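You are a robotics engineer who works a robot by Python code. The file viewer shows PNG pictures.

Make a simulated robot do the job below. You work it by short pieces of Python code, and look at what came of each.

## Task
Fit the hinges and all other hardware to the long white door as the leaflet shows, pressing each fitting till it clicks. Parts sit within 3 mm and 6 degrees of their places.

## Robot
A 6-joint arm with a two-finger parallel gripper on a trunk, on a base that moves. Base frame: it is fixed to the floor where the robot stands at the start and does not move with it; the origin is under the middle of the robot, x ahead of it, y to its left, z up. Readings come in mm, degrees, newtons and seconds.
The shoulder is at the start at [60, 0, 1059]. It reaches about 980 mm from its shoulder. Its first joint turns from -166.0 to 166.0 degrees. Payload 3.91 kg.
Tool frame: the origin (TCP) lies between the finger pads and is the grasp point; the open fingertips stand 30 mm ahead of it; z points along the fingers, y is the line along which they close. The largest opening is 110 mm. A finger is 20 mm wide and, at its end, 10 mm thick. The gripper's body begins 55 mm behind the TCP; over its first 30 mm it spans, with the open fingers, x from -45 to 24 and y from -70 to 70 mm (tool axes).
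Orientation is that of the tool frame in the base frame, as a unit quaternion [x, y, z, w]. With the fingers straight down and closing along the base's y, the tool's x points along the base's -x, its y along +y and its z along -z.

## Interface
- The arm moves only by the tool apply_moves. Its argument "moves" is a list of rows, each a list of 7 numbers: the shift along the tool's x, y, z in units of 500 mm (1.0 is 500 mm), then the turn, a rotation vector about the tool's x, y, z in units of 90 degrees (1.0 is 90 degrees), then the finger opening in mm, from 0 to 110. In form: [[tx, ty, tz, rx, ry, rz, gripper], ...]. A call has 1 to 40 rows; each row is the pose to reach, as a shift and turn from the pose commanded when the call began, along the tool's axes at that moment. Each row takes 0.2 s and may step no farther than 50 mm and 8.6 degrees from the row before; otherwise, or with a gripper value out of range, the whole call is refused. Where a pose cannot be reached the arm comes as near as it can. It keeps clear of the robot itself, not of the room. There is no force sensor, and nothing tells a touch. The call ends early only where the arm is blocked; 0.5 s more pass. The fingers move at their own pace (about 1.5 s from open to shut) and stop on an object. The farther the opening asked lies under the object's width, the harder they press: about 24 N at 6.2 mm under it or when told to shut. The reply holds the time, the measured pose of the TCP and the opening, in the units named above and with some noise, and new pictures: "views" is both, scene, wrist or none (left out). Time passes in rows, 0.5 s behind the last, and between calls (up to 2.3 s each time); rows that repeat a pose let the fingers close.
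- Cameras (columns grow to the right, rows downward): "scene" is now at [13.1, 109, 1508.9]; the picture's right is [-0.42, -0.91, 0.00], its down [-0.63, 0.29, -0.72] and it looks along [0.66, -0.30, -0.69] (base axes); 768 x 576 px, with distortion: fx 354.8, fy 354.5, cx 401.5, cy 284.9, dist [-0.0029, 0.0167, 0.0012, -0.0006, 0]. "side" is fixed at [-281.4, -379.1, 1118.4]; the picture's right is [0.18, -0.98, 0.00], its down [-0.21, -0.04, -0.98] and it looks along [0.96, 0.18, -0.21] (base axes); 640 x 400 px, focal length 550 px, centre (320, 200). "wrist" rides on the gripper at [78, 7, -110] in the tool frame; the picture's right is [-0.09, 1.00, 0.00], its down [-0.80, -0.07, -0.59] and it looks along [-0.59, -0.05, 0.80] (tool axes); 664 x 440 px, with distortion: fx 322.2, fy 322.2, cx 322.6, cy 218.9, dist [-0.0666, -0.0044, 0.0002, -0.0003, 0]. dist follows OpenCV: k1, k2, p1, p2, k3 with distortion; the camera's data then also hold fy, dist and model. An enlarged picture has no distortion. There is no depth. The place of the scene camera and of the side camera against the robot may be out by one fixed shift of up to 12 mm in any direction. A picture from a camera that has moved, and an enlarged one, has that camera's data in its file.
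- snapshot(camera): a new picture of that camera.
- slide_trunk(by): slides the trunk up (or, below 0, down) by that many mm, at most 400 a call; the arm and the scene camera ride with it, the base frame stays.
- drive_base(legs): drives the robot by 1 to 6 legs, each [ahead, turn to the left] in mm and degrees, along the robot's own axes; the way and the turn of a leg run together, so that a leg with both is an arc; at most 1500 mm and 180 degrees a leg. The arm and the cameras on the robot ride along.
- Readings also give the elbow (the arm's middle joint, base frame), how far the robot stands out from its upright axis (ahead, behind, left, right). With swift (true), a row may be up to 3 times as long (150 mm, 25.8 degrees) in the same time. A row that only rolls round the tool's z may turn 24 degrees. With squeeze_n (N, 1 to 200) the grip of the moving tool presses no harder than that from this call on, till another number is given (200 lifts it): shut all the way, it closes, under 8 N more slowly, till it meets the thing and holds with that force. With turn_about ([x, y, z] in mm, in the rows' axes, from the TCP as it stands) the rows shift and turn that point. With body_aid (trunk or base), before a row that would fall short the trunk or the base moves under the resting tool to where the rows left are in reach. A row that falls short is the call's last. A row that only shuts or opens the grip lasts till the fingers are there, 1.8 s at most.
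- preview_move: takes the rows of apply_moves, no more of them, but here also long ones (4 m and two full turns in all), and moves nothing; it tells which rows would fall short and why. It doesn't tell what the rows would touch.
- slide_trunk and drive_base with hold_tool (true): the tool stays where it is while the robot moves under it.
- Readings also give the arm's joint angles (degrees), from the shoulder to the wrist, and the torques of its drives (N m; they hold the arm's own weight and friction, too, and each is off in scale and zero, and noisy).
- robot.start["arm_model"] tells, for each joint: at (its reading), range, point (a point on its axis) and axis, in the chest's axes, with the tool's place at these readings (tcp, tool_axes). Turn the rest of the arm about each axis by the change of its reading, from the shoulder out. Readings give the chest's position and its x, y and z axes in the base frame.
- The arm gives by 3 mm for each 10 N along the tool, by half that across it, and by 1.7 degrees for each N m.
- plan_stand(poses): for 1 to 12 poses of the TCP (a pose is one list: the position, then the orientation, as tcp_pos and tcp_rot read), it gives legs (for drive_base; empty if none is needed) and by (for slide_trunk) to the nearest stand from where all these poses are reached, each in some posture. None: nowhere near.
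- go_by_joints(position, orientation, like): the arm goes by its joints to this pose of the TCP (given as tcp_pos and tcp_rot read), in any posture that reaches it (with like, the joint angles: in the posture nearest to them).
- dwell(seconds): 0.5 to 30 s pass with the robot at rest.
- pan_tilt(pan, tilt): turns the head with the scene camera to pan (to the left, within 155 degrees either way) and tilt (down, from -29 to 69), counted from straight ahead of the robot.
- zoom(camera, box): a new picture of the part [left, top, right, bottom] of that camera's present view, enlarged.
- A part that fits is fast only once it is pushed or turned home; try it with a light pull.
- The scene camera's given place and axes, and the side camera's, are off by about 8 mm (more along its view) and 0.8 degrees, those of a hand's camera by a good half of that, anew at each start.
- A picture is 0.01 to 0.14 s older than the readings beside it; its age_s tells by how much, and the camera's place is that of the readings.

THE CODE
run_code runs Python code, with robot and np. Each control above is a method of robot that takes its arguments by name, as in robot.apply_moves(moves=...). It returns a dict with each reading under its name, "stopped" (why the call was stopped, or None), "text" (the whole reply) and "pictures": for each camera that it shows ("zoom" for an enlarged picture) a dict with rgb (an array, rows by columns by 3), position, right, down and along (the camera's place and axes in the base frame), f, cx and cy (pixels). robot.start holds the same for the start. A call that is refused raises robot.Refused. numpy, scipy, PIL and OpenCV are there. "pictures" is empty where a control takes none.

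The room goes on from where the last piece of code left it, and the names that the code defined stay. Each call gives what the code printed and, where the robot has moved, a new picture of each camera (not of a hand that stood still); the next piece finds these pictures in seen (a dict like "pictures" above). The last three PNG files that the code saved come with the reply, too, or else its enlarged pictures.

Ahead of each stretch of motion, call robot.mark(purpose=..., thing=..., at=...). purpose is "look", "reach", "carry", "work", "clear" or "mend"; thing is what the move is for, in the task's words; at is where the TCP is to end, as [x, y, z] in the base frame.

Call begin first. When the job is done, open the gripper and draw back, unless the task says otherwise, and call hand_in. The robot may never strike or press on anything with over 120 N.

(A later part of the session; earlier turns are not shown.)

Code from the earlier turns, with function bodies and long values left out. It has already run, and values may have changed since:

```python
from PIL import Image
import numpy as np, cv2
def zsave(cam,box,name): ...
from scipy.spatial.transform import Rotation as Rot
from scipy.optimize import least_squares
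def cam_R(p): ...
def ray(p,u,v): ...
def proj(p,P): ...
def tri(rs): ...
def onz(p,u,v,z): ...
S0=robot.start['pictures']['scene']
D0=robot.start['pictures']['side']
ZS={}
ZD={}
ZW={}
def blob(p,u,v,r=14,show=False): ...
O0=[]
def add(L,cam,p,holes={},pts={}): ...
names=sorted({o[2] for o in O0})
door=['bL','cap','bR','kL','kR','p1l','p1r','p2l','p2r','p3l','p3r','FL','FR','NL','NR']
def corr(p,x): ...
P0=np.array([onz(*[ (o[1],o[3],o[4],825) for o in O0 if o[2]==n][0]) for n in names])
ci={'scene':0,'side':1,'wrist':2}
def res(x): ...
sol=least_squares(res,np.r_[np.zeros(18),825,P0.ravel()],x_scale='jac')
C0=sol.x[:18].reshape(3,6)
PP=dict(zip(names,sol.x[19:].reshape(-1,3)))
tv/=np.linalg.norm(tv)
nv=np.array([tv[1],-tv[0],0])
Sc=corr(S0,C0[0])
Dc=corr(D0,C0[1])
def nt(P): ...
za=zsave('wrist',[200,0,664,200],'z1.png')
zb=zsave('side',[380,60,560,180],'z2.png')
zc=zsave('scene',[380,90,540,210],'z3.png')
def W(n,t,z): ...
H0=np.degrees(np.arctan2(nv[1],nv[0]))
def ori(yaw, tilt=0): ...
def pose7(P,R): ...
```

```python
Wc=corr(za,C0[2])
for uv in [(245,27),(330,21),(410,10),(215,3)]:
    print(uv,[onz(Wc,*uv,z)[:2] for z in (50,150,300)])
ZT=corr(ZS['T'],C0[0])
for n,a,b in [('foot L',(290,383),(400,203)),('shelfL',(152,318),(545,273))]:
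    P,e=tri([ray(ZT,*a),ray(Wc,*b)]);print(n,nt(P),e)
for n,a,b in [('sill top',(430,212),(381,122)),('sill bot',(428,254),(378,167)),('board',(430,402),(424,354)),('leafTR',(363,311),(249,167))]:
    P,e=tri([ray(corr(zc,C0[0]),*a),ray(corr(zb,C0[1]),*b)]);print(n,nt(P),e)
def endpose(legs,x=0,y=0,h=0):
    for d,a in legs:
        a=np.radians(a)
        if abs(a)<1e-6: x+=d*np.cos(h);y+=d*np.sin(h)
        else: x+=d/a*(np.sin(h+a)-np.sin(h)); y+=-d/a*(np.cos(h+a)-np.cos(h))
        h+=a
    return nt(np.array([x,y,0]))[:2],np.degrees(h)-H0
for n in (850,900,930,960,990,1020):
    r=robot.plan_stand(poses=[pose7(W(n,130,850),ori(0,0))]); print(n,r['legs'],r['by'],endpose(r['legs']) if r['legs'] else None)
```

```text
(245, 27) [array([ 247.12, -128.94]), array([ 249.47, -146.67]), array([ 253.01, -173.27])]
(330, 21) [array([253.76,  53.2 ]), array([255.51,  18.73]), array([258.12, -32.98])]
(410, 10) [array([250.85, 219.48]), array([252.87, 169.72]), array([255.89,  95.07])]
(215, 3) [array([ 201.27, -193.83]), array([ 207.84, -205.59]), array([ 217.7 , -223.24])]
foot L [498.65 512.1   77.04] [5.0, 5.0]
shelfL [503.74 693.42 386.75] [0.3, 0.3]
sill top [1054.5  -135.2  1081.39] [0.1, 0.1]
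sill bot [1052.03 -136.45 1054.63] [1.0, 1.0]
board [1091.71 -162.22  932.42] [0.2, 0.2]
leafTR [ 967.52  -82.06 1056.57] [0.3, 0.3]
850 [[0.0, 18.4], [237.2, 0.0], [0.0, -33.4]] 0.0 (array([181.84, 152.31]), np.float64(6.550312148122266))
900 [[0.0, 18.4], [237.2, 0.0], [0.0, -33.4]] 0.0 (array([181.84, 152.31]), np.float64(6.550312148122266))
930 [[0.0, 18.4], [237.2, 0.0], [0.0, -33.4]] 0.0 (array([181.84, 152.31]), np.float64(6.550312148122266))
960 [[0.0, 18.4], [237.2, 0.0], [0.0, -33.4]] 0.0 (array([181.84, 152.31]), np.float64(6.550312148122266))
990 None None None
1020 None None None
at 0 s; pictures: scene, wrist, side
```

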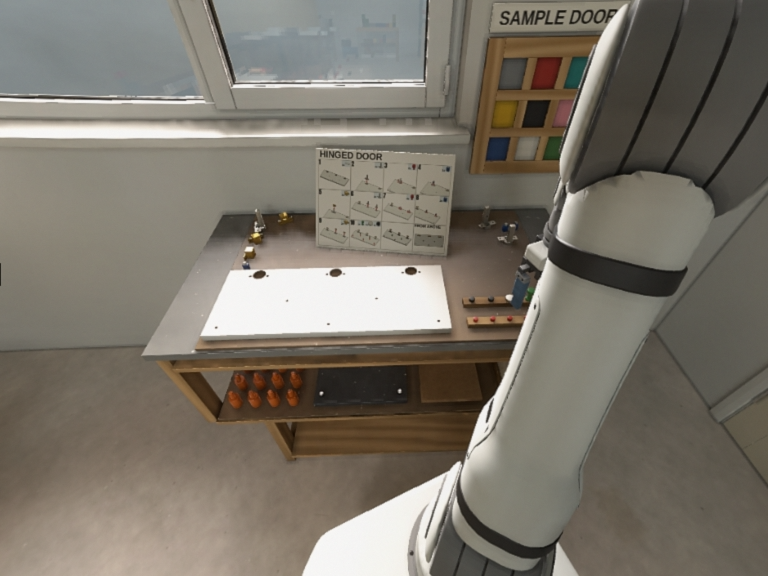

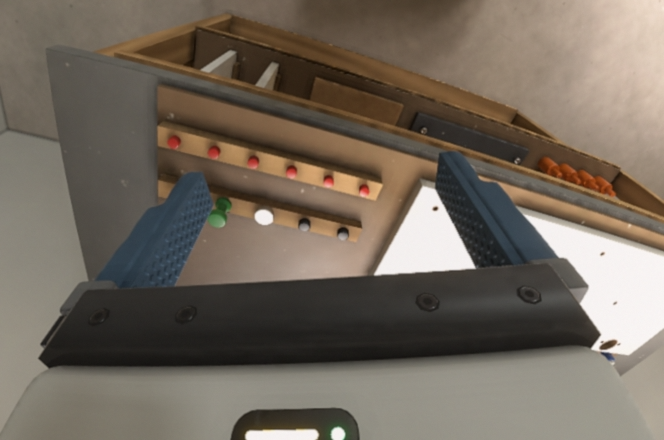

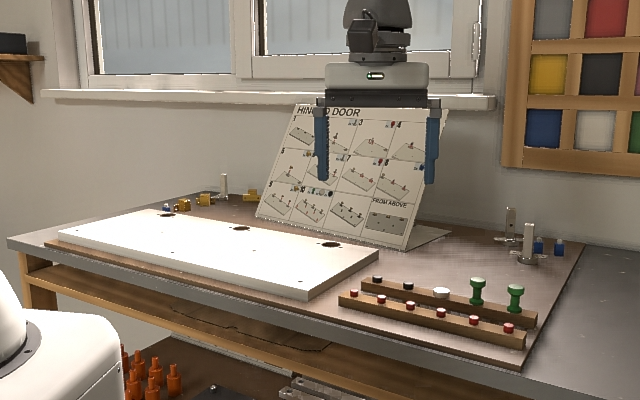

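```python
SL=corr(ZS['L'],C0[0]);SR=corr(ZS['R'],C0[0])
def seg(p,a,b,z):
    A=nt(onz(p,*a,z));B=nt(onz(p,*b,z));d=B-A
    return (A+B)/2,round(np.linalg.norm(d),1),round(np.degrees(np.arctan2(d[1],d[0])),1)
print('hingeL',seg(SL,(256,240),(254,192),807))
print('hingeR1',seg(SR,(248,245),(318,223),807))
print('hingeR2',seg(SR,(361,320),(447,314),807))
print('gold3',seg(SL,(378,186),(463,161),811))
print('gold2',seg(SL,(215,268),(254,254),824),seg(SL,(230,291),(215,268),824))
print('gold1',seg(SL,(177,367),(190,339),824),seg(SL,(177,367),(221,368),824))
def crop(p,box,name,k=5):
    im=Image.fromarray(p['rgb']).crop(box); im=im.resize((im.width*k,im.height*k),Image.BICUBIC); im.save(name); return im
crop(ZS['R'],(350,200,500,310),'z1.png',6)
crop(ZS['L'],(145,325,265,490),'z2.png',5)
ZD['R']=zsave('side',[490,200,590,266],'z3.png')
```

```text
hingeL (array([990.06, 563.9 , 807.  ]), np.float64(48.8), np.float64(15.2))
hingeR1 (array([ 973.69, -218.98,  807.  ]), np.float64(49.0), np.float64(-65.7))
hingeR2 (array([ 893.57, -268.61,  807.  ]), np.float64(48.5), np.float64(-85.7))
gold3 (array([1023.05,  476.12,  811.  ]), np.float64(50.1), np.float64(-61.7))
gold2 (array([923.7 , 553.58, 824.  ]), np.float64(21.4), np.float64(-56.0)) (array([907.33, 555.82, 824.  ]), np.float64(24.7), np.float64(32.6))
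gold1 (array([845.17, 559.49, 824.  ]), np.float64(22.8), np.float64(-1.0)) (array([832.95, 548.41, 824.  ]), np.float64(22.6), np.float64(-94.1))
at 0 s; pictures: z1.png, z2.png, z3.png
```

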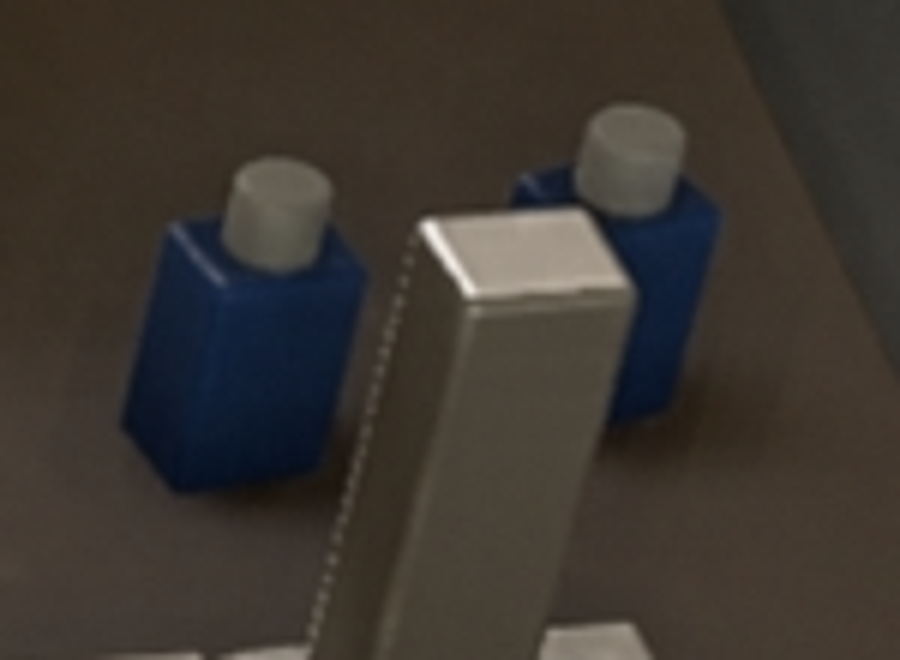

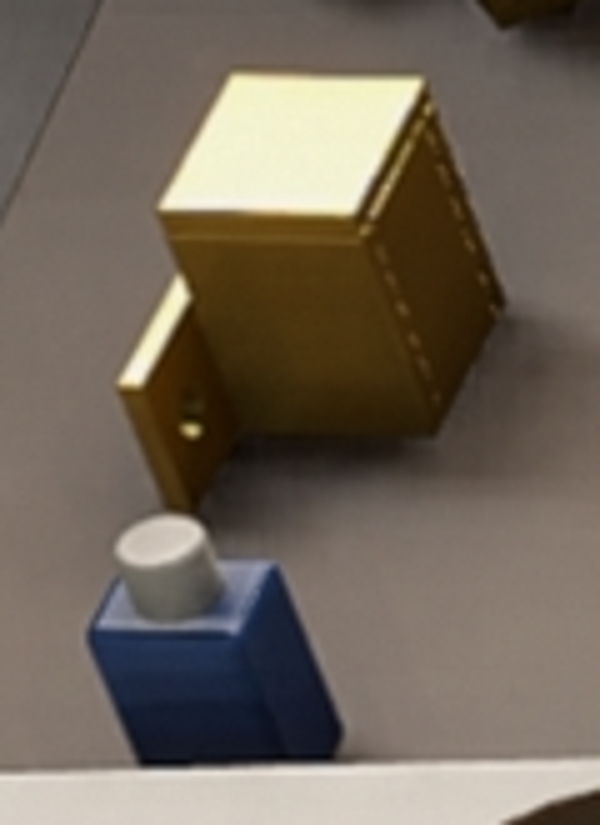

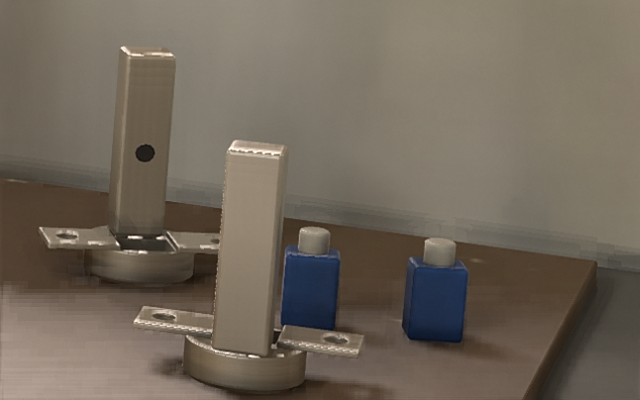

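```python
def f(x):
    e,h=endpose([[x[0],35.],[x[1],x[2]]]); return [e[0]-208,e[1]-130,h]
s=least_squares(f,[60,200,-56]); print(s.x,s.fun)
legs=[[float(s.x[0]),35.],[float(s.x[1]),float(s.x[2])]]
for k in np.linspace(0,1,6):
    e,h=endpose([legs[0],[legs[1][0]*k+1e-3,legs[1][1]*k]]); th=np.radians(h); print(e,round(h,1),'front',round(e[0]+170*np.cos(th)+175*abs(np.sin(th))+90,1))
robot.mark(purpose='reach',thing='hinge (stand at the bench)',at=[float(v) for v in W(560,-198,1030)])
r=robot.drive_base(legs=legs); print(r['text'])
LOG=[r]
r=robot.pan_tilt(pan=-3,tilt=48); print(r['text']); LOG.append(r)
```

```text
[ 86.7  167.63 -56.55] [-0. -0.  0.]
[66.29 53.78] 56.6 front 396.0
[87.4  79.75] 45.2 front 421.4
[113.2  101.08] 33.9 front 441.9
[142.68 116.94] 22.6 front 456.9
[174.69 126.7 ] 11.3 front 465.7
[208. 130.] 0.0 front 468.0
clock: 5.2
tcp_pos: [457.3, -376.5, 1030.2]
tcp_rot: [0.184, 0.983, 0.001, 0.0]
gripper_width: 110.0
joint angles: [48.5, 13.4, 0.0, 115.8, 0.1, 51.0, -48.5]
joint torques: [0.53, -16.6, -1.16, -7.61, 0.07, 0.17, 0.04]
elbow: [347.4, -87.8, 1440.9]
trunk travel left (down, up): [-484.0, 126.0]
robot x, y, heading: [246.3, 57.8, -21.1]
stands out: [410.0, 260.0, 263.0, 399.0]
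chest position: [246.6, 57.0, 1059.3]
chest axes: [[0.9333, -0.3592, -0.0003], [0.3592, 0.9333, 0.0001], [0.0002, -0.0002, 1.0]]
head pan, tilt: [-24.6, 43.9]
clock: 6.4
tcp_pos: [457.1, -376.4, 1030.3]
tcp_rot: [0.184, 0.983, 0.001, 0.0]
gripper_width: 110.0
joint angles: [48.5, 13.4, 0.0, 115.8, 0.1, 51.0, -48.5]
joint torques: [-0.4, -15.97, -0.72, -7.86, 0.09, 0.26, 0.04]
elbow: [347.4, -87.8, 1440.9]
trunk travel left (down, up): [-484.0, 126.0]
robot x, y, heading: [246.3, 57.8, -21.2]
stands out: [410.0, 260.0, 263.0, 399.0]
chest position: [246.4, 57.1, 1059.3]
chest axes: [[0.9333, -0.3592, -0.0001], [0.3592, 0.9333, 0.0], [0.0, 0.0, 1.0]]
head pan, tilt: [-3.0, 48.0]
at 6 s; pictures: scene, wrist, side
```

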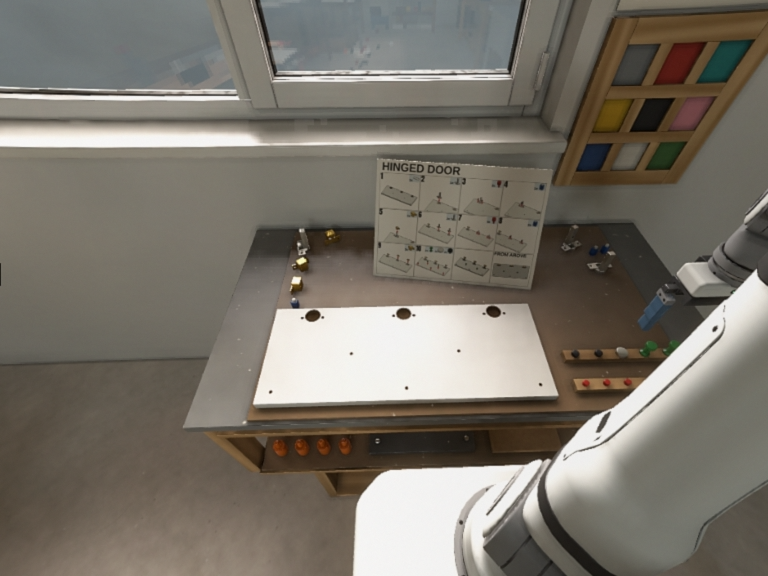

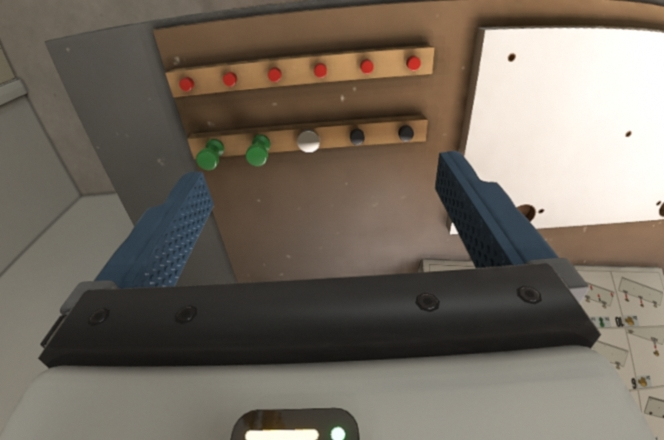

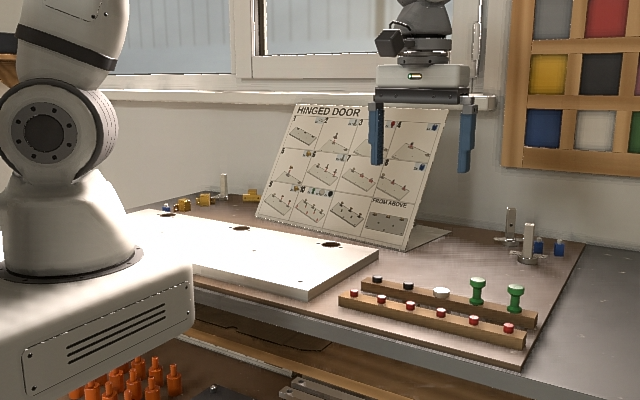

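```python
S1=seen['scene'];W1=seen['wrist']
print({a:b for a,b in W1.items() if a!='rgb'})
def zoomP(cam,P,k=6,name=None,base=None):
    base=base or robot.snapshot(camera=cam)['pictures'][cam]
    u,v=proj(base,P)[0]; h,w=base['rgb'].shape[:2]; bw,bh=w/k,h/k
    u=min(max(u,bw/2),w-bw/2); v=min(max(v,bh/2),h-bh/2)
    p=robot.zoom(camera=cam,box=[int(round(u-bw/2)),int(round(v-bh/2)),int(round(u+bw/2)),int(round(v+bh/2))])['pictures']['zoom']
    if name: Image.fromarray(p['rgb']).save(name)
    return p
S1z={}
for k,b in dict(a=[245,295,373,391],b=[350,295,478,391],c=[455,290,583,386],d=[245,340,373,436],e=[350,340,478,436],f=[520,325,648,421],g=[580,315,708,411],L=[260,220,388,316],R=[530,200,658,296]).items():
    S1z[k]=robot.zoom(camera='scene',box=b)['pictures']['zoom']
W1z={}
for k,b in dict(a=[160,55,310,155],b=[290,40,440,140],c=[180,110,330,210],d=[290,95,440,195],e=[440,15,590,115],f=[514,110,664,240]).items():
    W1z[k]=robot.zoom(camera='wrist',box=b)['pictures']['zoom']
Image.fromarray(S1z['L']['rgb']).save('z1.png');Image.fromarray(S1z['R']['rgb']).save('z2.png')
p=zsave('scene',[440,228,540,290],'z3.png')
```

```text
{'position': array([ 388.2, -341.8, 1139.5]), 'right': array([0.44, 0.9 , 0.  ]), 'down': array([ 0.72, -0.36,  0.59]), 'along': array([ 0.53, -0.26, -0.8 ]), 'f': 322.2, 'cx': 322.6, 'cy': 218.9, 'fy': 322.2, 'dist': array([-0.07, -0.  ,  0.  , -0.  ,  0.  ]), 'model': 'radial', 'age_s': 0.12}
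at 6 s; pictures: z1.png, z2.png, z3.png
```

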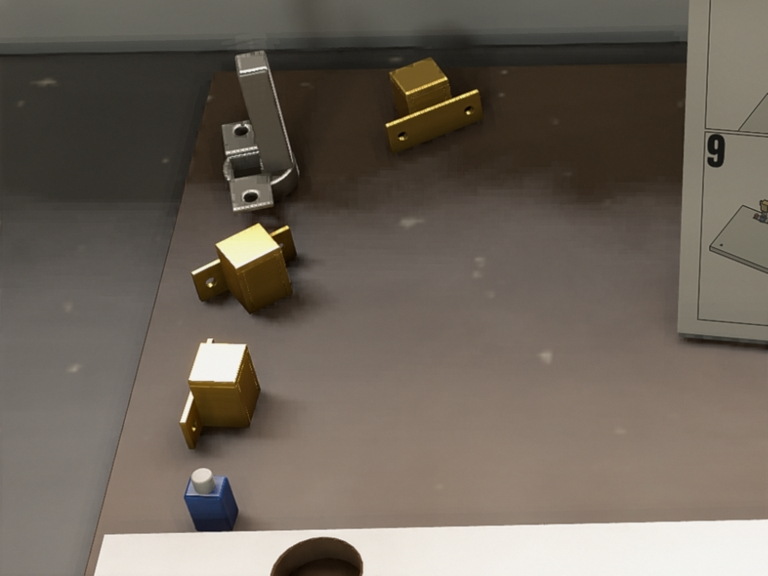

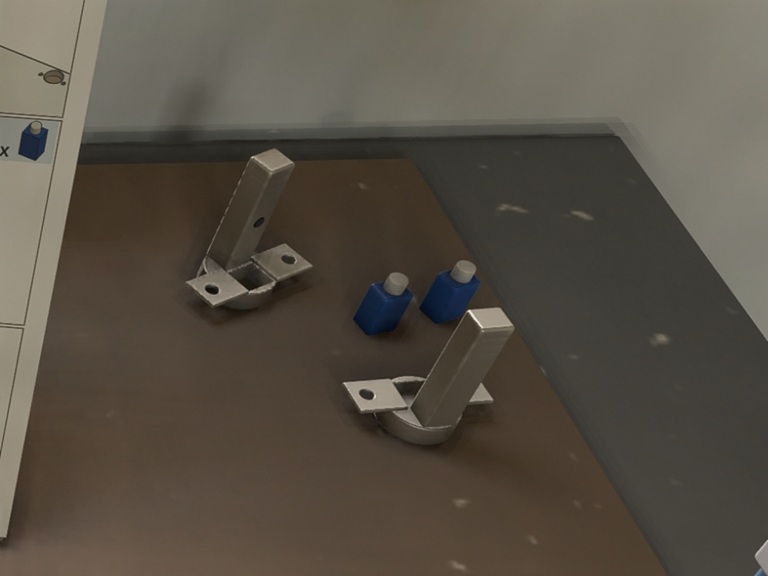

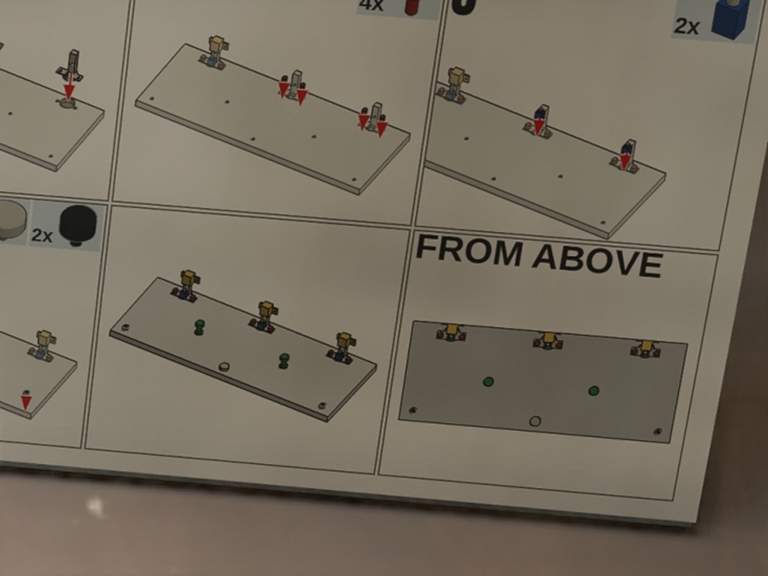

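```python
HOLES=['bL','cap','bR','kL','kR','p1l','p1r','p2l','p2r','p3l','p3r']
def blob2(p,u,v,rad):
    # dark blob nearest to (u,v); rad: expected radius in px
    g=cv2.GaussianBlur(p['rgb'].astype(np.float32).mean(2),(0,0),0.6); r=int(rad*2.2+22)
    x0,x1=max(0,int(u-r)),min(g.shape[1],int(u+r+1));y0,y1=max(0,int(v-r)),min(g.shape[0],int(v+r+1))
    if x1-x0<10 or y1-y0<10: return None
    s=g[y0:y1,x0:x1]; bg=np.percentile(s,80)
    m=(s<bg*0.68).astype(np.uint8)
    n,lab,st,ce=cv2.connectedComponentsWithStats(m); best=None
    for i in range(1,n):
        x,y,w,h,a=st[i]
        if x==0 or y==0 or x+w==s.shape[1] or y+h==s.shape[0]: continue
        if not(0.12*np.pi*rad**2<a<2.5*np.pi*rad**2): continue
        c=max(cv2.findContours((lab==i).astype(np.uint8),cv2.RETR_EXTERNAL,cv2.CHAIN_APPROX_NONE)[0],key=len)
        mm=np.zeros_like(m); cv2.fillConvexPoly(mm,cv2.convexHull(c),1); ys,xs=np.nonzero(mm)
        q=(xs.mean()+x0+.5,ys.mean()+y0+.5); d=np.hypot(q[0]-u,q[1]-v)
        if best is None or d<best[0]: best=(d,q)
    return best[1] if best else None
def redblob(p,u,v,rad):
    a=cv2.GaussianBlur(p['rgb'].astype(np.float32),(0,0),0.7); r=int(rad*2+20)
    x0,x1=max(0,int(u-r)),min(a.shape[1],int(u+r+1));y0,y1=max(0,int(v-r)),min(a.shape[0],int(v+r+1))
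    if x1-x0<10 or y1-y0<10: return None
    s=a[y0:y1,x0:x1]; k=(s[...,0]-2*s[...,1]+s[...,2])/(s.sum(2)+30)
    m=(k>0.12).astype(np.uint8)
    n,lab,st,ce=cv2.connectedComponentsWithStats(m)
    if n<2: return None
    i=1+np.argmax(st[1:,4]); x,y,w,h,ar=st[i]
    if x==0 or y==0 or x+w==s.shape[1] or y+h==s.shape[0] or ar<1.5*rad*rad: return None
    c=max(cv2.findContours((lab==i).astype(np.uint8),cv2.RETR_EXTERNAL,cv2.CHAIN_APPROX_NONE)[0],key=len)
    mm=np.zeros_like(m); cv2.fillConvexPoly(mm,cv2.convexHull(c),1); ys,xs=np.nonzero(mm)
    return (xs.mean()+x0+.5,ys.mean()+y0+.5)
MAP={n:PP[n].copy() for n in HOLES+['FL','FR','NL','NR','NRb']}
for i in range(1,7): MAP['R%d'%i]=PP['r%d'%i]-[0,0,4]
OBS=[]  # (view, pic, name, u, v, sigma px)
def detect(view,p,pc,names,skip=()):
    out=[]
    for n in names:
        if n in skip: continue
        c=cam_R(pc)@(MAP[n]-pc['position'])
        if c[2]<20: continue
        u,v=proj(pc,MAP[n])[0]; h,w=p['rgb'].shape[:2]
        if not(5<u<w-5 and 5<v<h-5): continue
        q=blob2(p,u,v,4.2*p['f']/c[2]) if n in HOLES else redblob(p,u,v,5.5*p['f']/c[2])
        if q: out.append((view,p,n,q[0],q[1],max(0.6,0.12*p['f']/c[2]) if n in HOLES else max(1.,0.2*p['f']/c[2])))
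    return out
REDS=['R%d'%i for i in range(1,7)]
for k in 'abc':
    OBS+=detect('S0',ZS[k],corr(ZS[k],C0[0]),HOLES+REDS[:3])+detect('D',ZD[k],corr(ZD[k],C0[1]),HOLES+REDS[:2])+detect('W0',ZW[k],corr(ZW[k],C0[2]),['bR','cap','kL','p1l','p1r']+REDS)
OBS+=[({'scene':'S0','side':'D','wrist':'W0'}[o[0]],)+o[1:] for o in O0 if o[2] in('FL','FR','NL','NR','NRb')]
for k in 'abcdef': OBS+=detect('S1',S1z[k],corr(S1z[k],C0[0]),HOLES+REDS[:3])
for k in 'abef': OBS+=detect('W1',W1z[k],corr(W1z[k],C0[2]),['bR','kR','p3l','p2r']+REDS)
VIEWS={'S0':'scene','S1':'scene','D':'side','W0':'wrist','W1':'wrist'}
def BA(verbose=True):
    global CAM,VN,MAP,nv,tv,H0
    names=sorted({o[2] for o in OBS}); vs=sorted({o[0] for o in OBS}); ni={n:i for i,n in enumerate(names)}; vi={v:i for i,v in enumerate(vs)}
    nV=len(vs); dn=[n for n in door if n in ni]
    pos=np.array([o[1]['position'] for o in OBS],float); RR=np.array([cam_R(o[1]) for o in OBS]); ff=np.array([o[1]['f'] for o in OBS]); cc=np.array([[o[1]['cx'],o[1]['cy']] for o in OBS])
    uv=np.array([o[3:5] for o in OBS],float); sg=np.array([o[5] for o in OBS]); oi=np.array([ni[o[2]] for o in OBS]); ov=np.array([vi[o[0]] for o in OBS]); oc=np.array([ci[VIEWS[o[0]]] for o in OBS])
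    vsig=np.array([[.35]*3+[np.radians(.07)]*3 if VIEWS[v]=='wrist' else ([3]*3+[np.radians(.12)]*3 if VIEWS[v]=='scene' else [.01]*3+[1e-5]*3) for v in vs])
    def res(x):
        C=x[:18].reshape(3,6); V=x[18:18+6*nV].reshape(-1,6); zd=x[18+6*nV]; P=x[19+6*nV:].reshape(-1,3)
        X=C[oc]+V[ov]
        c=np.einsum('nij,nj->ni',RR,P[oi]-pos)-X[:,:3]; c=Rot.from_rotvec(X[:,3:]).inv().apply(c)
        e=((c[:,:2]/c[:,2:]*ff[:,None]+cc-uv)/sg[:,None]).ravel()
        g=lambda n:P[ni[n]]
        r=[e,[(g(n)[2]-zd)/.05 for n in dn],[(g(n)[2]-g('R1')[2])/.1 for n in REDS[1:]],(g('NR')-g('NRb'))[:2]/.1,(g('FL')+g('NR')-g('FR')-g('NL'))[:2]/.1,
           [(np.linalg.norm(g('FL')-g('NR'))-np.linalg.norm(g('FR')-g('NL')))/.1],(V/vsig).ravel()]
        for i,(a,b) in enumerate([(7,.6),(7,.6),(3,.35)]): r+=[C[i,:3]/a,C[i,3:]/np.radians(b)]
        return np.concatenate([np.ravel(a) for a in r])
    x0=np.r_[np.ravel([CAM[c] for c in ci]),np.ravel([VN.get(v,np.zeros(6)) for v in vs]),MAP['cap'][2],np.ravel([MAP[n] for n in names])]
    sol=least_squares(res,x0,x_scale='jac',loss='soft_l1',f_scale=2.5)
    x=sol.x; CAM=dict(zip(ci,x[:18].reshape(3,6))); VN=dict(zip(vs,x[18:18+6*nV].reshape(-1,6)))
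    for n,P in zip(names,x[19+6*nV:].reshape(-1,3)): MAP[n]=P
    cov=np.linalg.inv(sol.jac.T@sol.jac); sd=np.sqrt(np.diag(cov))
    if verbose:
        print('cost',round(sol.cost,1),'n',len(OBS),'door z',round(x[18+6*nV],2),'+-',round(sd[18+6*nV],2))
        for c in ci: print(c,CAM[c][:3],np.degrees(CAM[c][3:]),'sd',sd[6*ci[c]:6*ci[c]+3],np.degrees(sd[6*ci[c]+3:6*ci[c]+6]))
        print('bad',[(o[0],o[2],np.round(sol.fun[2*i:2*i+2],1).tolist()) for i,o in enumerate(OBS) if np.abs(sol.fun[2*i:2*i+2]).max()>2.5])
    return sol
CAM=dict(zip(ci,C0)); VN={}
def cp(p,view): return corr(p,CAM[VIEWS.get(view,view)]+VN.get(view,np.zeros(6)))
BA()
print({v:[o[2] for o in OBS if o[0]==v] for v in VIEWS})
for v in VN: print(v,VN[v][:3],np.degrees(VN[v][3:]))
for n in MAP: print(n,nt(MAP[n]))
```

```text
cost 12.8 n 85 door z 810.92 +- 3.38
scene [-8.14 -1.86 -1.05] [-0.58 -0.66 -0.7 ] sd [4.44 3.58 4.29] [0.15 0.2  0.19]
side [ 4.74 -0.68  7.34] [-0.1   0.03  0.06] sd [2.91 2.83 3.63] [0.05 0.22 0.06]
wrist [-0.11  0.19  0.41] [ 0.01 -0.38 -0.15] sd [2.09 2.04 2.34] [0.12 0.16 0.19]
bad []
{'S0': ['bL', 'kL', 'p1l', 'p1r', 'cap', 'kR', 'p2l', 'p2r', 'p3l', 'bR', 'p3l', 'p3r', 'R1', 'R2', 'R3', 'FL', 'NL', 'FR', 'NR', 'NRb'], 'S1': ['kL', 'p1l', 'p1r', 'cap', 'kR', 'p2l', 'p2r', 'kR', 'p3l', 'p3r', 'bL', 'kL', 'cap', 'kR', 'bR', 'R1', 'R2', 'R3'], 'D': ['bL', 'cap', 'kL', 'p1l', 'p1r', 'cap', 'kL', 'kR', 'p1l', 'p1r', 'p2l', 'p2r', 'bR', 'p3l', 'p3r', 'R1', 'R2', 'FL', 'NL', 'FR', 'NR', 'NRb'], 'W0': ['R3', 'R4', 'R5', 'R6', 'bR', 'R1', 'R2', 'R3', 'cap', 'kL', 'p1l', 'p1r', 'NR', 'NRb', 'FL'], 'W1': ['R4', 'R5', 'R6', 'R1', 'R2', 'R3', 'bR', 'kR', 'p3l', 'p2r']}
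D [ 0. -0.  0.] [-0.  0.  0.]
S0 [-0.84  0.14  0.35] [-0.   -0.02 -0.03]
S1 [-0.53 -0.48 -0.54] [-0.02 -0.01  0.  ]
W0 [ 0.08  0.18 -0.32] [-0.01 -0.    0.02]
W1 [-0.08 -0.18  0.33] [ 0.01 -0.01 -0.03]
bL [550.41 558.23 810.92]
cap [550.97 278.44 810.92]
bR [551.52  -1.36 810.92]
kL [635.71 398.54 810.92]
kR [636.16 158.68 810.92]
p1l [736.91 523.17 810.92]
p1r [737.05 474.24 810.92]
p2l [737.31 303.34 810.92]
p2r [737.36 254.27 810.92]
p3l [737.85  83.41 810.92]
p3r [737.8   34.4  810.92]
FL [764.43 588.17 810.93]
FR [765.59 -31.1  810.92]
NL [525.43 587.72 810.92]
NR [526.59 -31.55 810.92]
NRb [526.58 -31.53 792.56]
R1 [551.71 -96.19 811.93]
R2 [ 551.9  -140.22  811.95]
R3 [ 552.03 -184.34  811.92]
R4 [ 552.11 -228.43  811.93]
R5 [ 552.19 -272.46  811.93]
R6 [ 552.27 -316.47  811.93]
at 6 s; pictures: none, as the robot has not moved
```

```python
tv=(MAP['NL']-MAP['NR']+MAP['FL']-MAP['FR']+MAP['bL']-MAP['bR']); tv[2]=0; tv/=np.linalg.norm(tv); nv=np.array([tv[1],-tv[0],0]); H0=np.degrees(np.arctan2(nv[1],nv[0])); print(H0)
def sub(p,box,k):
    q=dict(p); x0,y0,x1,y1=box
    im=Image.fromarray(p['rgb']).crop(box).resize(((x1-x0)*k,(y1-y0)*k),Image.BICUBIC)
    q['rgb']=np.array(im); q['f']=p['f']*k; q['cx']=(p['cx']-x0)*k; q['cy']=(p['cy']-y0)*k
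    return q
def bright(a,lo=1,hi=99.7):
    a=a.astype(float); l,h=np.percentile(a,[lo,hi]); return np.clip((a-l)/(h-l)*255,0,255).astype(np.uint8)
def save(a,name): Image.fromarray(a).save(name)
A=sub(S1z['R'],(170,135,330,320),5); B=sub(ZS['R'],(205,115,365,275),5); Cc=sub(ZD['R'],(20,30,250,295),4)
save(bright(A['rgb']),'z1.png');save(bright(B['rgb']),'z2.png');save(bright(Cc['rgb']),'z3.png')
```

```text
-21.440962132012693
at 6 s; pictures: z1.png, z2.png, z3.png
```

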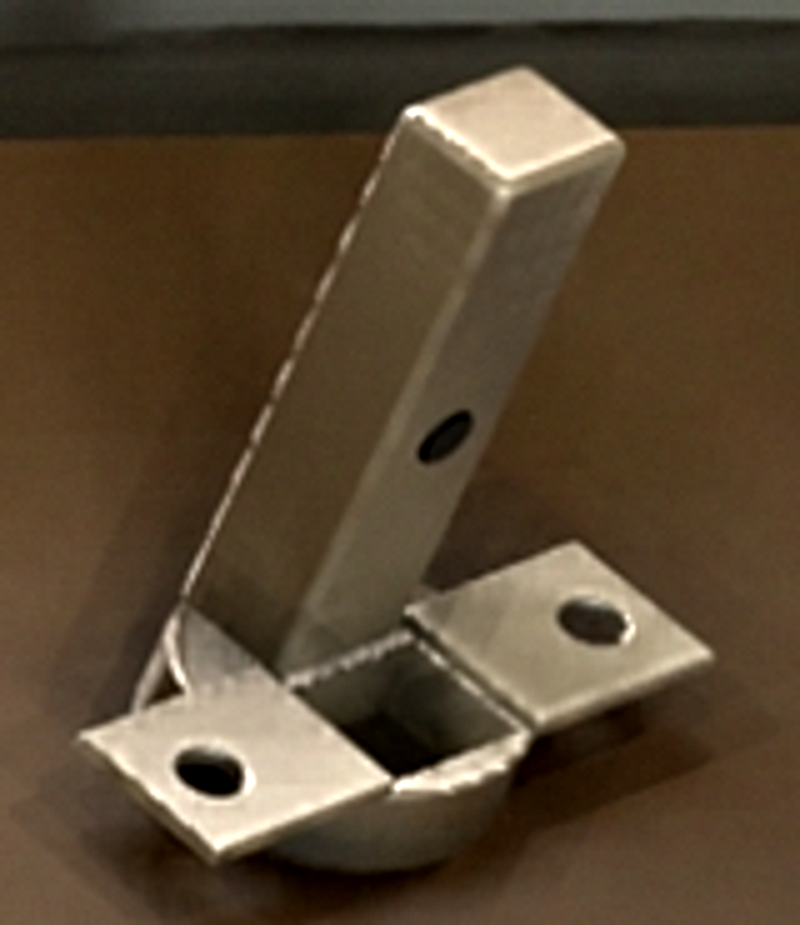

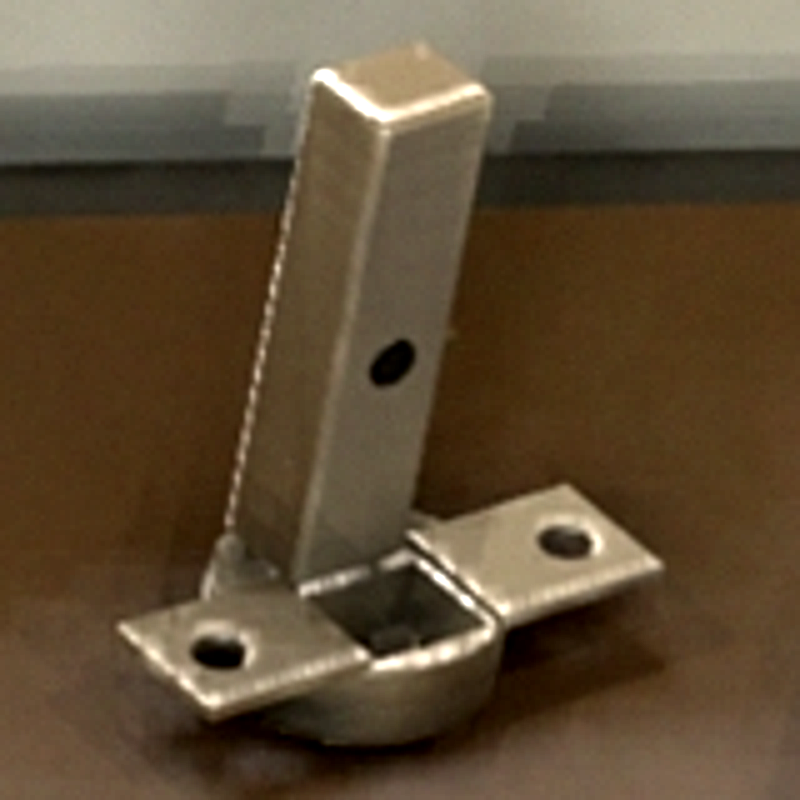

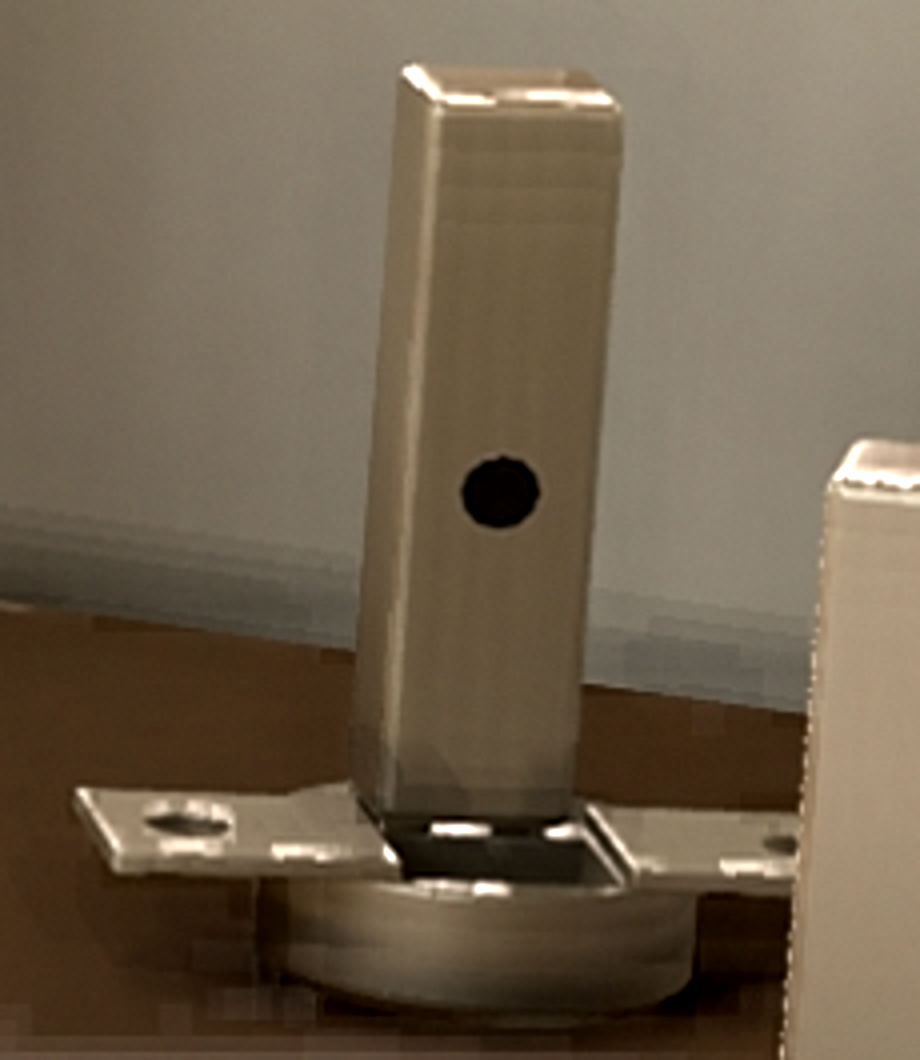

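```python
a,b,c=cp(A,'S1'),cp(B,'S0'),cp(Cc,'D')
pts={'topFL':[(503,185),(381,117),(436,103)],'topFR':[(628,143),(493,92),(622,102)],'topBL':[(404,108),(312,72),(402,62)],
'dot':[(445,437),(392,362),(501,492)],'holeL':[(212,768),(221,648),(190,818)],'holeR':[(596,620),(570,540),None],
'wLout_back':[(76,737),(116,626),(75,788)],'wLout_front':[(215,855),(210,708),(115,858)],'wLin_front':[(392,780),(371,657),(400,860)],
'wRout_back':[(578,540),(568,483),None],'wRout_front':[(716,657),(665,567),None],'wRin_front':[(539,718),(505,610),(637,868)],'wRin_back':[(408,603),(410,532),(588,803)]}
Q={}
for n,l in pts.items():
    P,e=tri([ray(p,*uv) for p,uv in zip((a,b,c),l) if uv]); Q[n]=nt(P); Q[n+'e']=e
ey=Q['holeL']-Q['holeR']; ey[2]=0; ey/=np.linalg.norm(ey); ex=np.array([ey[1],-ey[0],0]); o=(Q['holeL']+Q['holeR'])/2
print(o,np.degrees(np.arctan2(ex[1],ex[0])))
for n in pts: print(n,np.array([(Q[n]-o)@ex,(Q[n]-o)@ey,Q[n][2]]),Q[n+'e'])
ZD['L']=zsave('side',[155,165,262,232],'z1.png')
save(bright(sub(S1z['L'],(160,210,320,545),3)['rgb']),'z2.png')
```

```text
[ 980.5  -219.69  805.31] 24.939760169100797
topFL [  9.33   7.55 864.95] [0.4, 0.7, 0.3]
topFR [  7.98  -6.72 865.44] [0.2, 0.2, 0.1]
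topBL [ 21.28   8.11 865.16] [0.1, 0.1, 0.2]
dot [  7.63   0.52 832.34] [0.2, 0.2, 0.0]
holeL [  0.    24.94 805.76] [0.2, 0.2, 0.1]
holeR [  0.   -24.94 804.87] [0.2, 0.2]
wLout_back [  9.78  32.47 805.08] [0.4, 0.3, 0.2]
wLout_front [ -8.47  32.35 804.76] [0.3, 0.5, 0.2]
wLin_front [ -8.58   9.96 805.15] [0.2, 0.1, 0.1]
wRout_back [  9.61 -32.1  804.77] [0.1, 0.1]
wRout_front [ -9.18 -31.55 804.72] [0.1, 0.1]
wRin_front [ -8.45  -8.94 805.32] [0.1, 0.3, 0.2]
wRin_back [  9.22  -8.83 805.67] [0.2, 0.1, 0.2]
at 6 s; pictures: z1.png, z2.png
```

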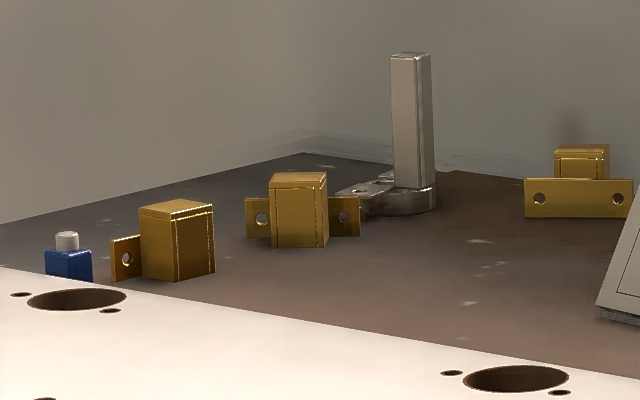

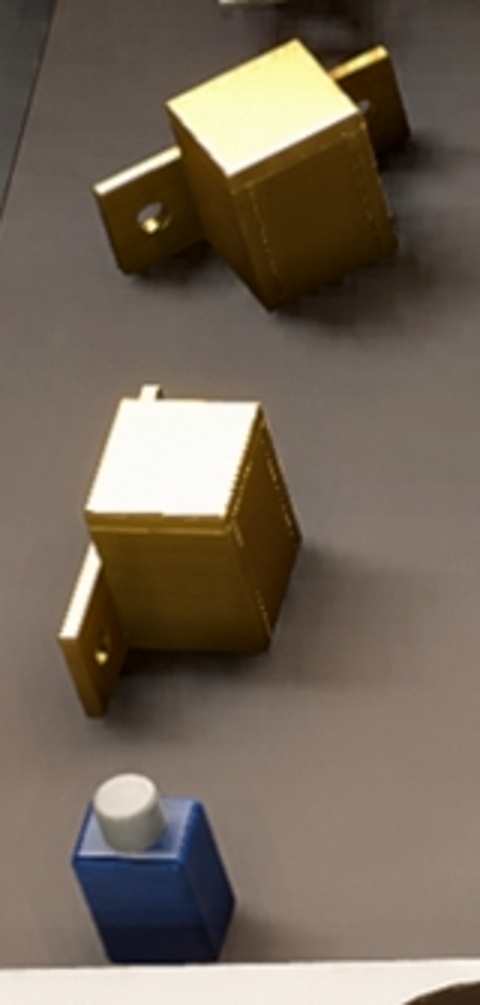

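```python
lib=r'''
import numpy as np, cv2
from scipy.spatial.transform import Rotation as Rot
from scipy.optimize import least_squares
from scipy.ndimage import map_coordinates
def box(x0,x1,y0,y1,z0,z1): return ('box',np.array([x0,y0,z0],float),np.array([x1,y1,z1],float))
def cyl(x,y,r,z0,z1): return ('cyl',x,y,r,z0,z1)
def ring(c,r,ax=2): return ('ring',np.array(c,float),r,ax)
def line(a,b): return ('line',np.array(a,float),np.array(b,float))
def samples(prims,eye,NE=10,NC=36):
    P=[];T=[];s=(np.arange(NE)+1.)/(NE+1); a=np.arange(NC)*2*np.pi/NC
    def ln(A,B): P.append(A+np.outer(s,B-A)); T.append(np.tile((B-A)/(np.linalg.norm(B-A)+1e-9),(NE,1)))
    def ci(c,r,ax):
        i,j=[(1,2),(2,0),(0,1)][ax]; p=np.tile(c,(NC,1)).astype(float); t=np.zeros((NC,3))
        p[:,i]+=r*np.cos(a);p[:,j]+=r*np.sin(a);t[:,i]=-np.sin(a);t[:,j]=np.cos(a);P.append(p);T.append(t)
    for q in prims:
        if q[0]=='box':
            lo,hi=q[1:3]
            for ax in range(3):
                i,j=[(1,2),(2,0),(0,1)][ax]
                for u in(lo,hi):
                    for v in(lo,hi):
                        A=lo.copy();A[i]=u[i];A[j]=v[j];B=A.copy();B[ax]=hi[ax];ln(A,B)
        elif q[0]=='cyl':
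            x,y,r,z0,z1=q[1:6]; ci(np.array([x,y,z0]),r,2); ci(np.array([x,y,z1]),r,2)
            d=eye[:2]-[x,y]; D=np.linalg.norm(d); b=np.arctan2(d[1],d[0]); w=np.arccos(min(1,r/max(D,1e-6)))
            for g in(b+w,b-w): ln(np.array([x+r*np.cos(g),y+r*np.sin(g),z0]),np.array([x+r*np.cos(g),y+r*np.sin(g),z1]))
        elif q[0]=='ring': ci(*q[1:4])
        elif q[0]=='line': ln(q[1],q[2])
    return np.vstack(P),np.vstack(T)
def hidden(prims,P,eye,e=0.12):
    D=eye-P; D=np.where(np.abs(D)<1e-9,1e-9,D); h=np.zeros(len(P),bool)
    for q in prims:
        if q[0]=='box':
            t0=(q[1]+e-P)/D;t1=(q[2]-e-P)/D; a=np.minimum(t0,t1).max(1);b=np.maximum(t0,t1).min(1); h|=(b>np.maximum(a,0))&(a<1)
        elif q[0]=='cyl':
            x,y,r,z0,z1=q[1:6]; r=r-e; o=P[:,:2]-[x,y]; A=(D[:,:2]**2).sum(1);B=(o*D[:,:2]).sum(1);C=(o**2).sum(1)-r*r; ds=B*B-A*C; sq=np.sqrt(np.maximum(ds,0))
            ta=(z0+e-P[:,2])/D[:,2];tb=(z1-e-P[:,2])/D[:,2]
            a=np.maximum((-B-sq)/A,np.minimum(ta,tb));b=np.minimum((-B+sq)/A,np.maximum(ta,tb)); h|=(ds>0)&(b>np.maximum(a,0))&(a<1)
    return h
def pj(p,P):
    c=(P-p['position'])@np.array([p['right'],p['down'],p['along']]).T
    return c[:,:2]/c[:,2:]*p['f']+[p['cx'],p['cy']],c[:,2]
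def vis_samples(p,objs,k):
    prims,R,t=objs[k]; eye=R.T@(p['position']-t); P,T=samples(prims,eye); Pw=P@R.T+t; ok=np.ones(len(P),bool)
    for pr,R2,t2 in list(objs)+list(p.get('occ',[])): ok&=~hidden(pr,(Pw-t2)@R2,R2.T@(p['position']-t2))
    uv,z=pj(p,Pw); h,w=p['rgb'].shape[:2]; ok&=(z>10)&(uv[:,0]>3)&(uv[:,0]<w-3)&(uv[:,1]>3)&(uv[:,1]<h-3)
    return Pw,T@R.T,ok,uv,z
_G={}
def img_of(p):
    k=id(p['rgb'])
    if k not in _G:
        if len(_G)>40: _G.clear()
        _G[k]=(p['rgb'],cv2.GaussianBlur(np.sqrt(p['rgb'].astype(np.float32)+8)*16,(0,0),1.0))
    return _G[k][1]
def fit(fun,x0,pics,sig=None,ranges=(2.5,1.5,0.9,0.6),gmin=2.0,camfun=None,show=True):
    """fun(x)-> list of (prims,R,t); sig: prior sd about x0; ranges in mm"""
    x0=np.array(x0,float); x=x0.copy(); sig=np.array(sig if sig is not None else np.full(len(x),50.),float)
    cf=camfun or (lambda x,i:pics[i])
    for rg in ranges:
        M=[]; objs=fun(x)
        for i in range(len(pics)):
            p=cf(x,i); I=img_of(p)
            for k in range(len(objs)):
                Pw,T,ok,uv,z=vis_samples(p,objs,k); idx=np.nonzero(ok)[0]
                if len(idx)==0: continue
                d=pj(p,Pw[idx]+T[idx]*.1)[0]-uv[idx]; d/=np.linalg.norm(d,axis=1)[:,None]+1e-12; nn=np.c_[-d[:,1],d[:,0]]
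                sc=p['f']/np.median(z[idx]); K=max(2.5,rg*sc); o=np.arange(-K-1,K+1.01,.5); prof=0
                for tt in(-2,0,2):
                    q=uv[idx][:,None,:]+o[None,:,None]*nn[:,None,:]+tt*d[:,None,:]-.5
                    prof=prof+np.stack([map_coordinates(I[...,c],[q[...,1],q[...,0]],order=1,mode='nearest') for c in range(3)],-1)/3
                g=np.sqrt(((prof[:,2:]-prof[:,:-2])**2).mean(-1)); oo=o[1:-1]
                pk=np.zeros_like(g); pk[:,1:-1]=g[:,1:-1]*((g[:,1:-1]>=g[:,2:])&(g[:,1:-1]>=g[:,:-2]))
                j=np.argmax(np.sqrt(pk)*np.exp(-.5*(oo/K/.8)**2),1); r=np.arange(len(j)); gd=(pk[r,j]>gmin)&(j>0)&(j<len(oo)-1); j=np.clip(j,1,len(oo)-2)
                a,b,c=g[r,j-1],g[r,j],g[r,j+1]; off=oo[j]+.5*np.clip(.5*(a-c)/np.minimum(a-2*b+c,-1e-6),-1,1)
                w=np.minimum(1,b/8)**.5/max(1.0,0.15*sc)*p.get('w',1)
                M.append((i,k,idx[gd],(uv[idx]+off[:,None]*nn)[gd],nn[gd],w[gd],sc))
        def res(x,raw=False):
            objs=fun(x); r=[]; ps={i:cf(x,i) for i in {m[0] for m in M}}
            for i,k,idx,tg,nn,w,sc in M:
                prims,R,t=objs[k]; p=ps[i]; P,_=samples(prims,R.T@(p['position']-t))
                e=((pj(p,P[idx]@R.T+t)[0]-tg)*nn).sum(1); r.append(e/sc if raw else e*w)
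            r=np.concatenate(r)
            if raw: return r
            r=np.sign(r)*np.sqrt(np.log1p((r/fs)**2))*fs
            return np.r_[r*.5,(x-x0)/sig]
        fs=max(1.0,rg*1.5)
        s=least_squares(res,x,x_scale=np.minimum(sig,1),diff_step=None,max_nfev=25); x=s.x
    e=res(x,True); sd=np.sqrt(np.diag(np.linalg.inv(s.jac.T@s.jac)))
    if show: print('  fit n',len(e),'median err mm',round(float(np.median(np.abs(e))),2))
    return x,sd
def overlay(p,objs,size=620,margin=14,col=(0,255,0),crop=True):
    U=[]
    for k in range(len(objs)):
        Pw,T,ok,uv,z=vis_samples(p,objs,k); U.append(uv[ok])
    U=np.vstack(U); h,w=p['rgb'].shape[:2]
    if len(U)==0 or not crop: x0,y0,x1,y1=0,0,w,h
    else:
        x0,y0=np.maximum(0,U.min(0)-margin).astype(int); x1,y1=np.minimum([w,h],U.max(0)+margin).astype(int)
    k=size/max(y1-y0,(x1-x0)*.8); a=p['rgb'][y0:y1,x0:x1].astype(float); a=np.clip(a/np.percentile(a,99.5),0,1)**.8*255
    im=cv2.resize(a.astype(np.uint8),None,fx=k,fy=k,interpolation=cv2.INTER_CUBIC)
    for u,v in (U-[x0,y0])*k: cv2.circle(im,(int((u-.5)*16),int((v-.5)*16)),20,col,-1,cv2.LINE_AA,4)
    return im
def montage(ims,name):
    h=max(i.shape[0] for i in ims); im=np.hstack([np.pad(i,((0,h-i.shape[0]),(0,6),(0,0))) for i in ims]); cv2.imwrite(name,im[...,::-1])
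'''
open('lib.py','w').write(lib); exec(lib)
def RZ(yaw): return Rot.from_euler('z',H0+yaw,degrees=True).as_matrix()
DH=dict(cx=6,cr=17.5,ch=10.5,wt=2,wx=9,wy0=9,wy1=32,hy=24.5,hr=3.3,px0=8,px1=22,py=8,ph=72.5,dz=40,dr=3)
def m_hinge(d=None):
    d=d or DH; z=d['ch']+d['wt']
    return [cyl(d['cx'],0,d['cr'],0,d['ch']),box(-d['wx'],d['wx'],d['wy0'],d['wy1'],d['ch'],z),box(-d['wx'],d['wx'],-d['wy1'],-d['wy0'],d['ch'],z),
            ring([0,d['hy'],z],d['hr']),ring([0,-d['hy'],z],d['hr']),box(d['px0'],d['px1'],-d['py'],d['py'],d['ch'],d['ph']),ring([d['px0']-.3,0,d['dz']],d['dr'],0)]
DG=dict(a=11,b=11.5,h=30,ft=2.5,fw=25,fh=18)
def m_gold(d=None):
    d=d or DG
    return [box(-d['a'],d['a'],-d['b'],d['b'],0,d['h']),box(d['a'],d['a']+d['ft'],-d['fw'],d['fw'],0,d['fh'])]
DB=dict(a=6,b=8,h=24,r=4.5,H=31)
def m_blue(d=None):
    d=d or DB
    return [box(-d['a'],d['a'],-d['b'],d['b'],0,d['h']),cyl(0,0,d['r'],d['h'],d['H'])]
ZM=792.5
picsR=[cp(S1z['R'],'S1'),cp(ZS['R'],'S0'),cp(ZD['R'],'D')]; picsL=[cp(S1z['L'],'S1'),cp(ZS['L'],'S0'),cp(ZD['L'],'D')]
print(seg(picsL[0],(250,197),(241,130),805.2),seg(picsR[1],(361,320),(447,314),805.2))
print('g3',seg(picsL[0],(390,74),(449,79),822.5),'g2',seg(picsL[0],(216,244),(280,247),822.5),'g1',seg(picsL[0],(189,381),(247,344),822.5))
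for n,l in dict(b2=[(396,280),(397,231),(314,231)],b3=[(464,268),(455,222),(440,242)]).items(): print(n,[nt(v) if i==0 else v for i,v in enumerate(tri([ray(p,*uv) for p,uv in zip(picsR,l)]))])
print('b1',[nt(v) if i==0 else v for i,v in enumerate(tri([ray(p,*uv) for p,uv in zip(picsL,[(202,475),(177,433),(67,234)])]))])
```

```text
(array([996.39, 567.28, 805.2 ]), np.float64(49.5), np.float64(14.0)) (array([ 899.85, -268.98,  805.2 ]), np.float64(48.7), np.float64(-85.7))
g3 (array([1037.71,  484.96,  822.5 ]), np.float64(29.8), np.float64(-98.9)) g2 (array([921.8 , 550.64, 822.5 ]), np.float64(29.6), np.float64(-95.4)) g1 (array([850.13, 552.17, 822.5 ]), np.float64(30.0), np.float64(-45.7))
b2 [array([ 956.73, -275.24,  822.04]), [0.9, 0.6, 0.4]]
b3 [array([ 964.23, -310.64,  822.06]), [0.8, 0.3, 0.5]]
b1 [array([787.01, 548.39, 822.65]), [0.1, 0.3, 0.4]]
at 6 s; pictures: none, as the robot has not moved
```

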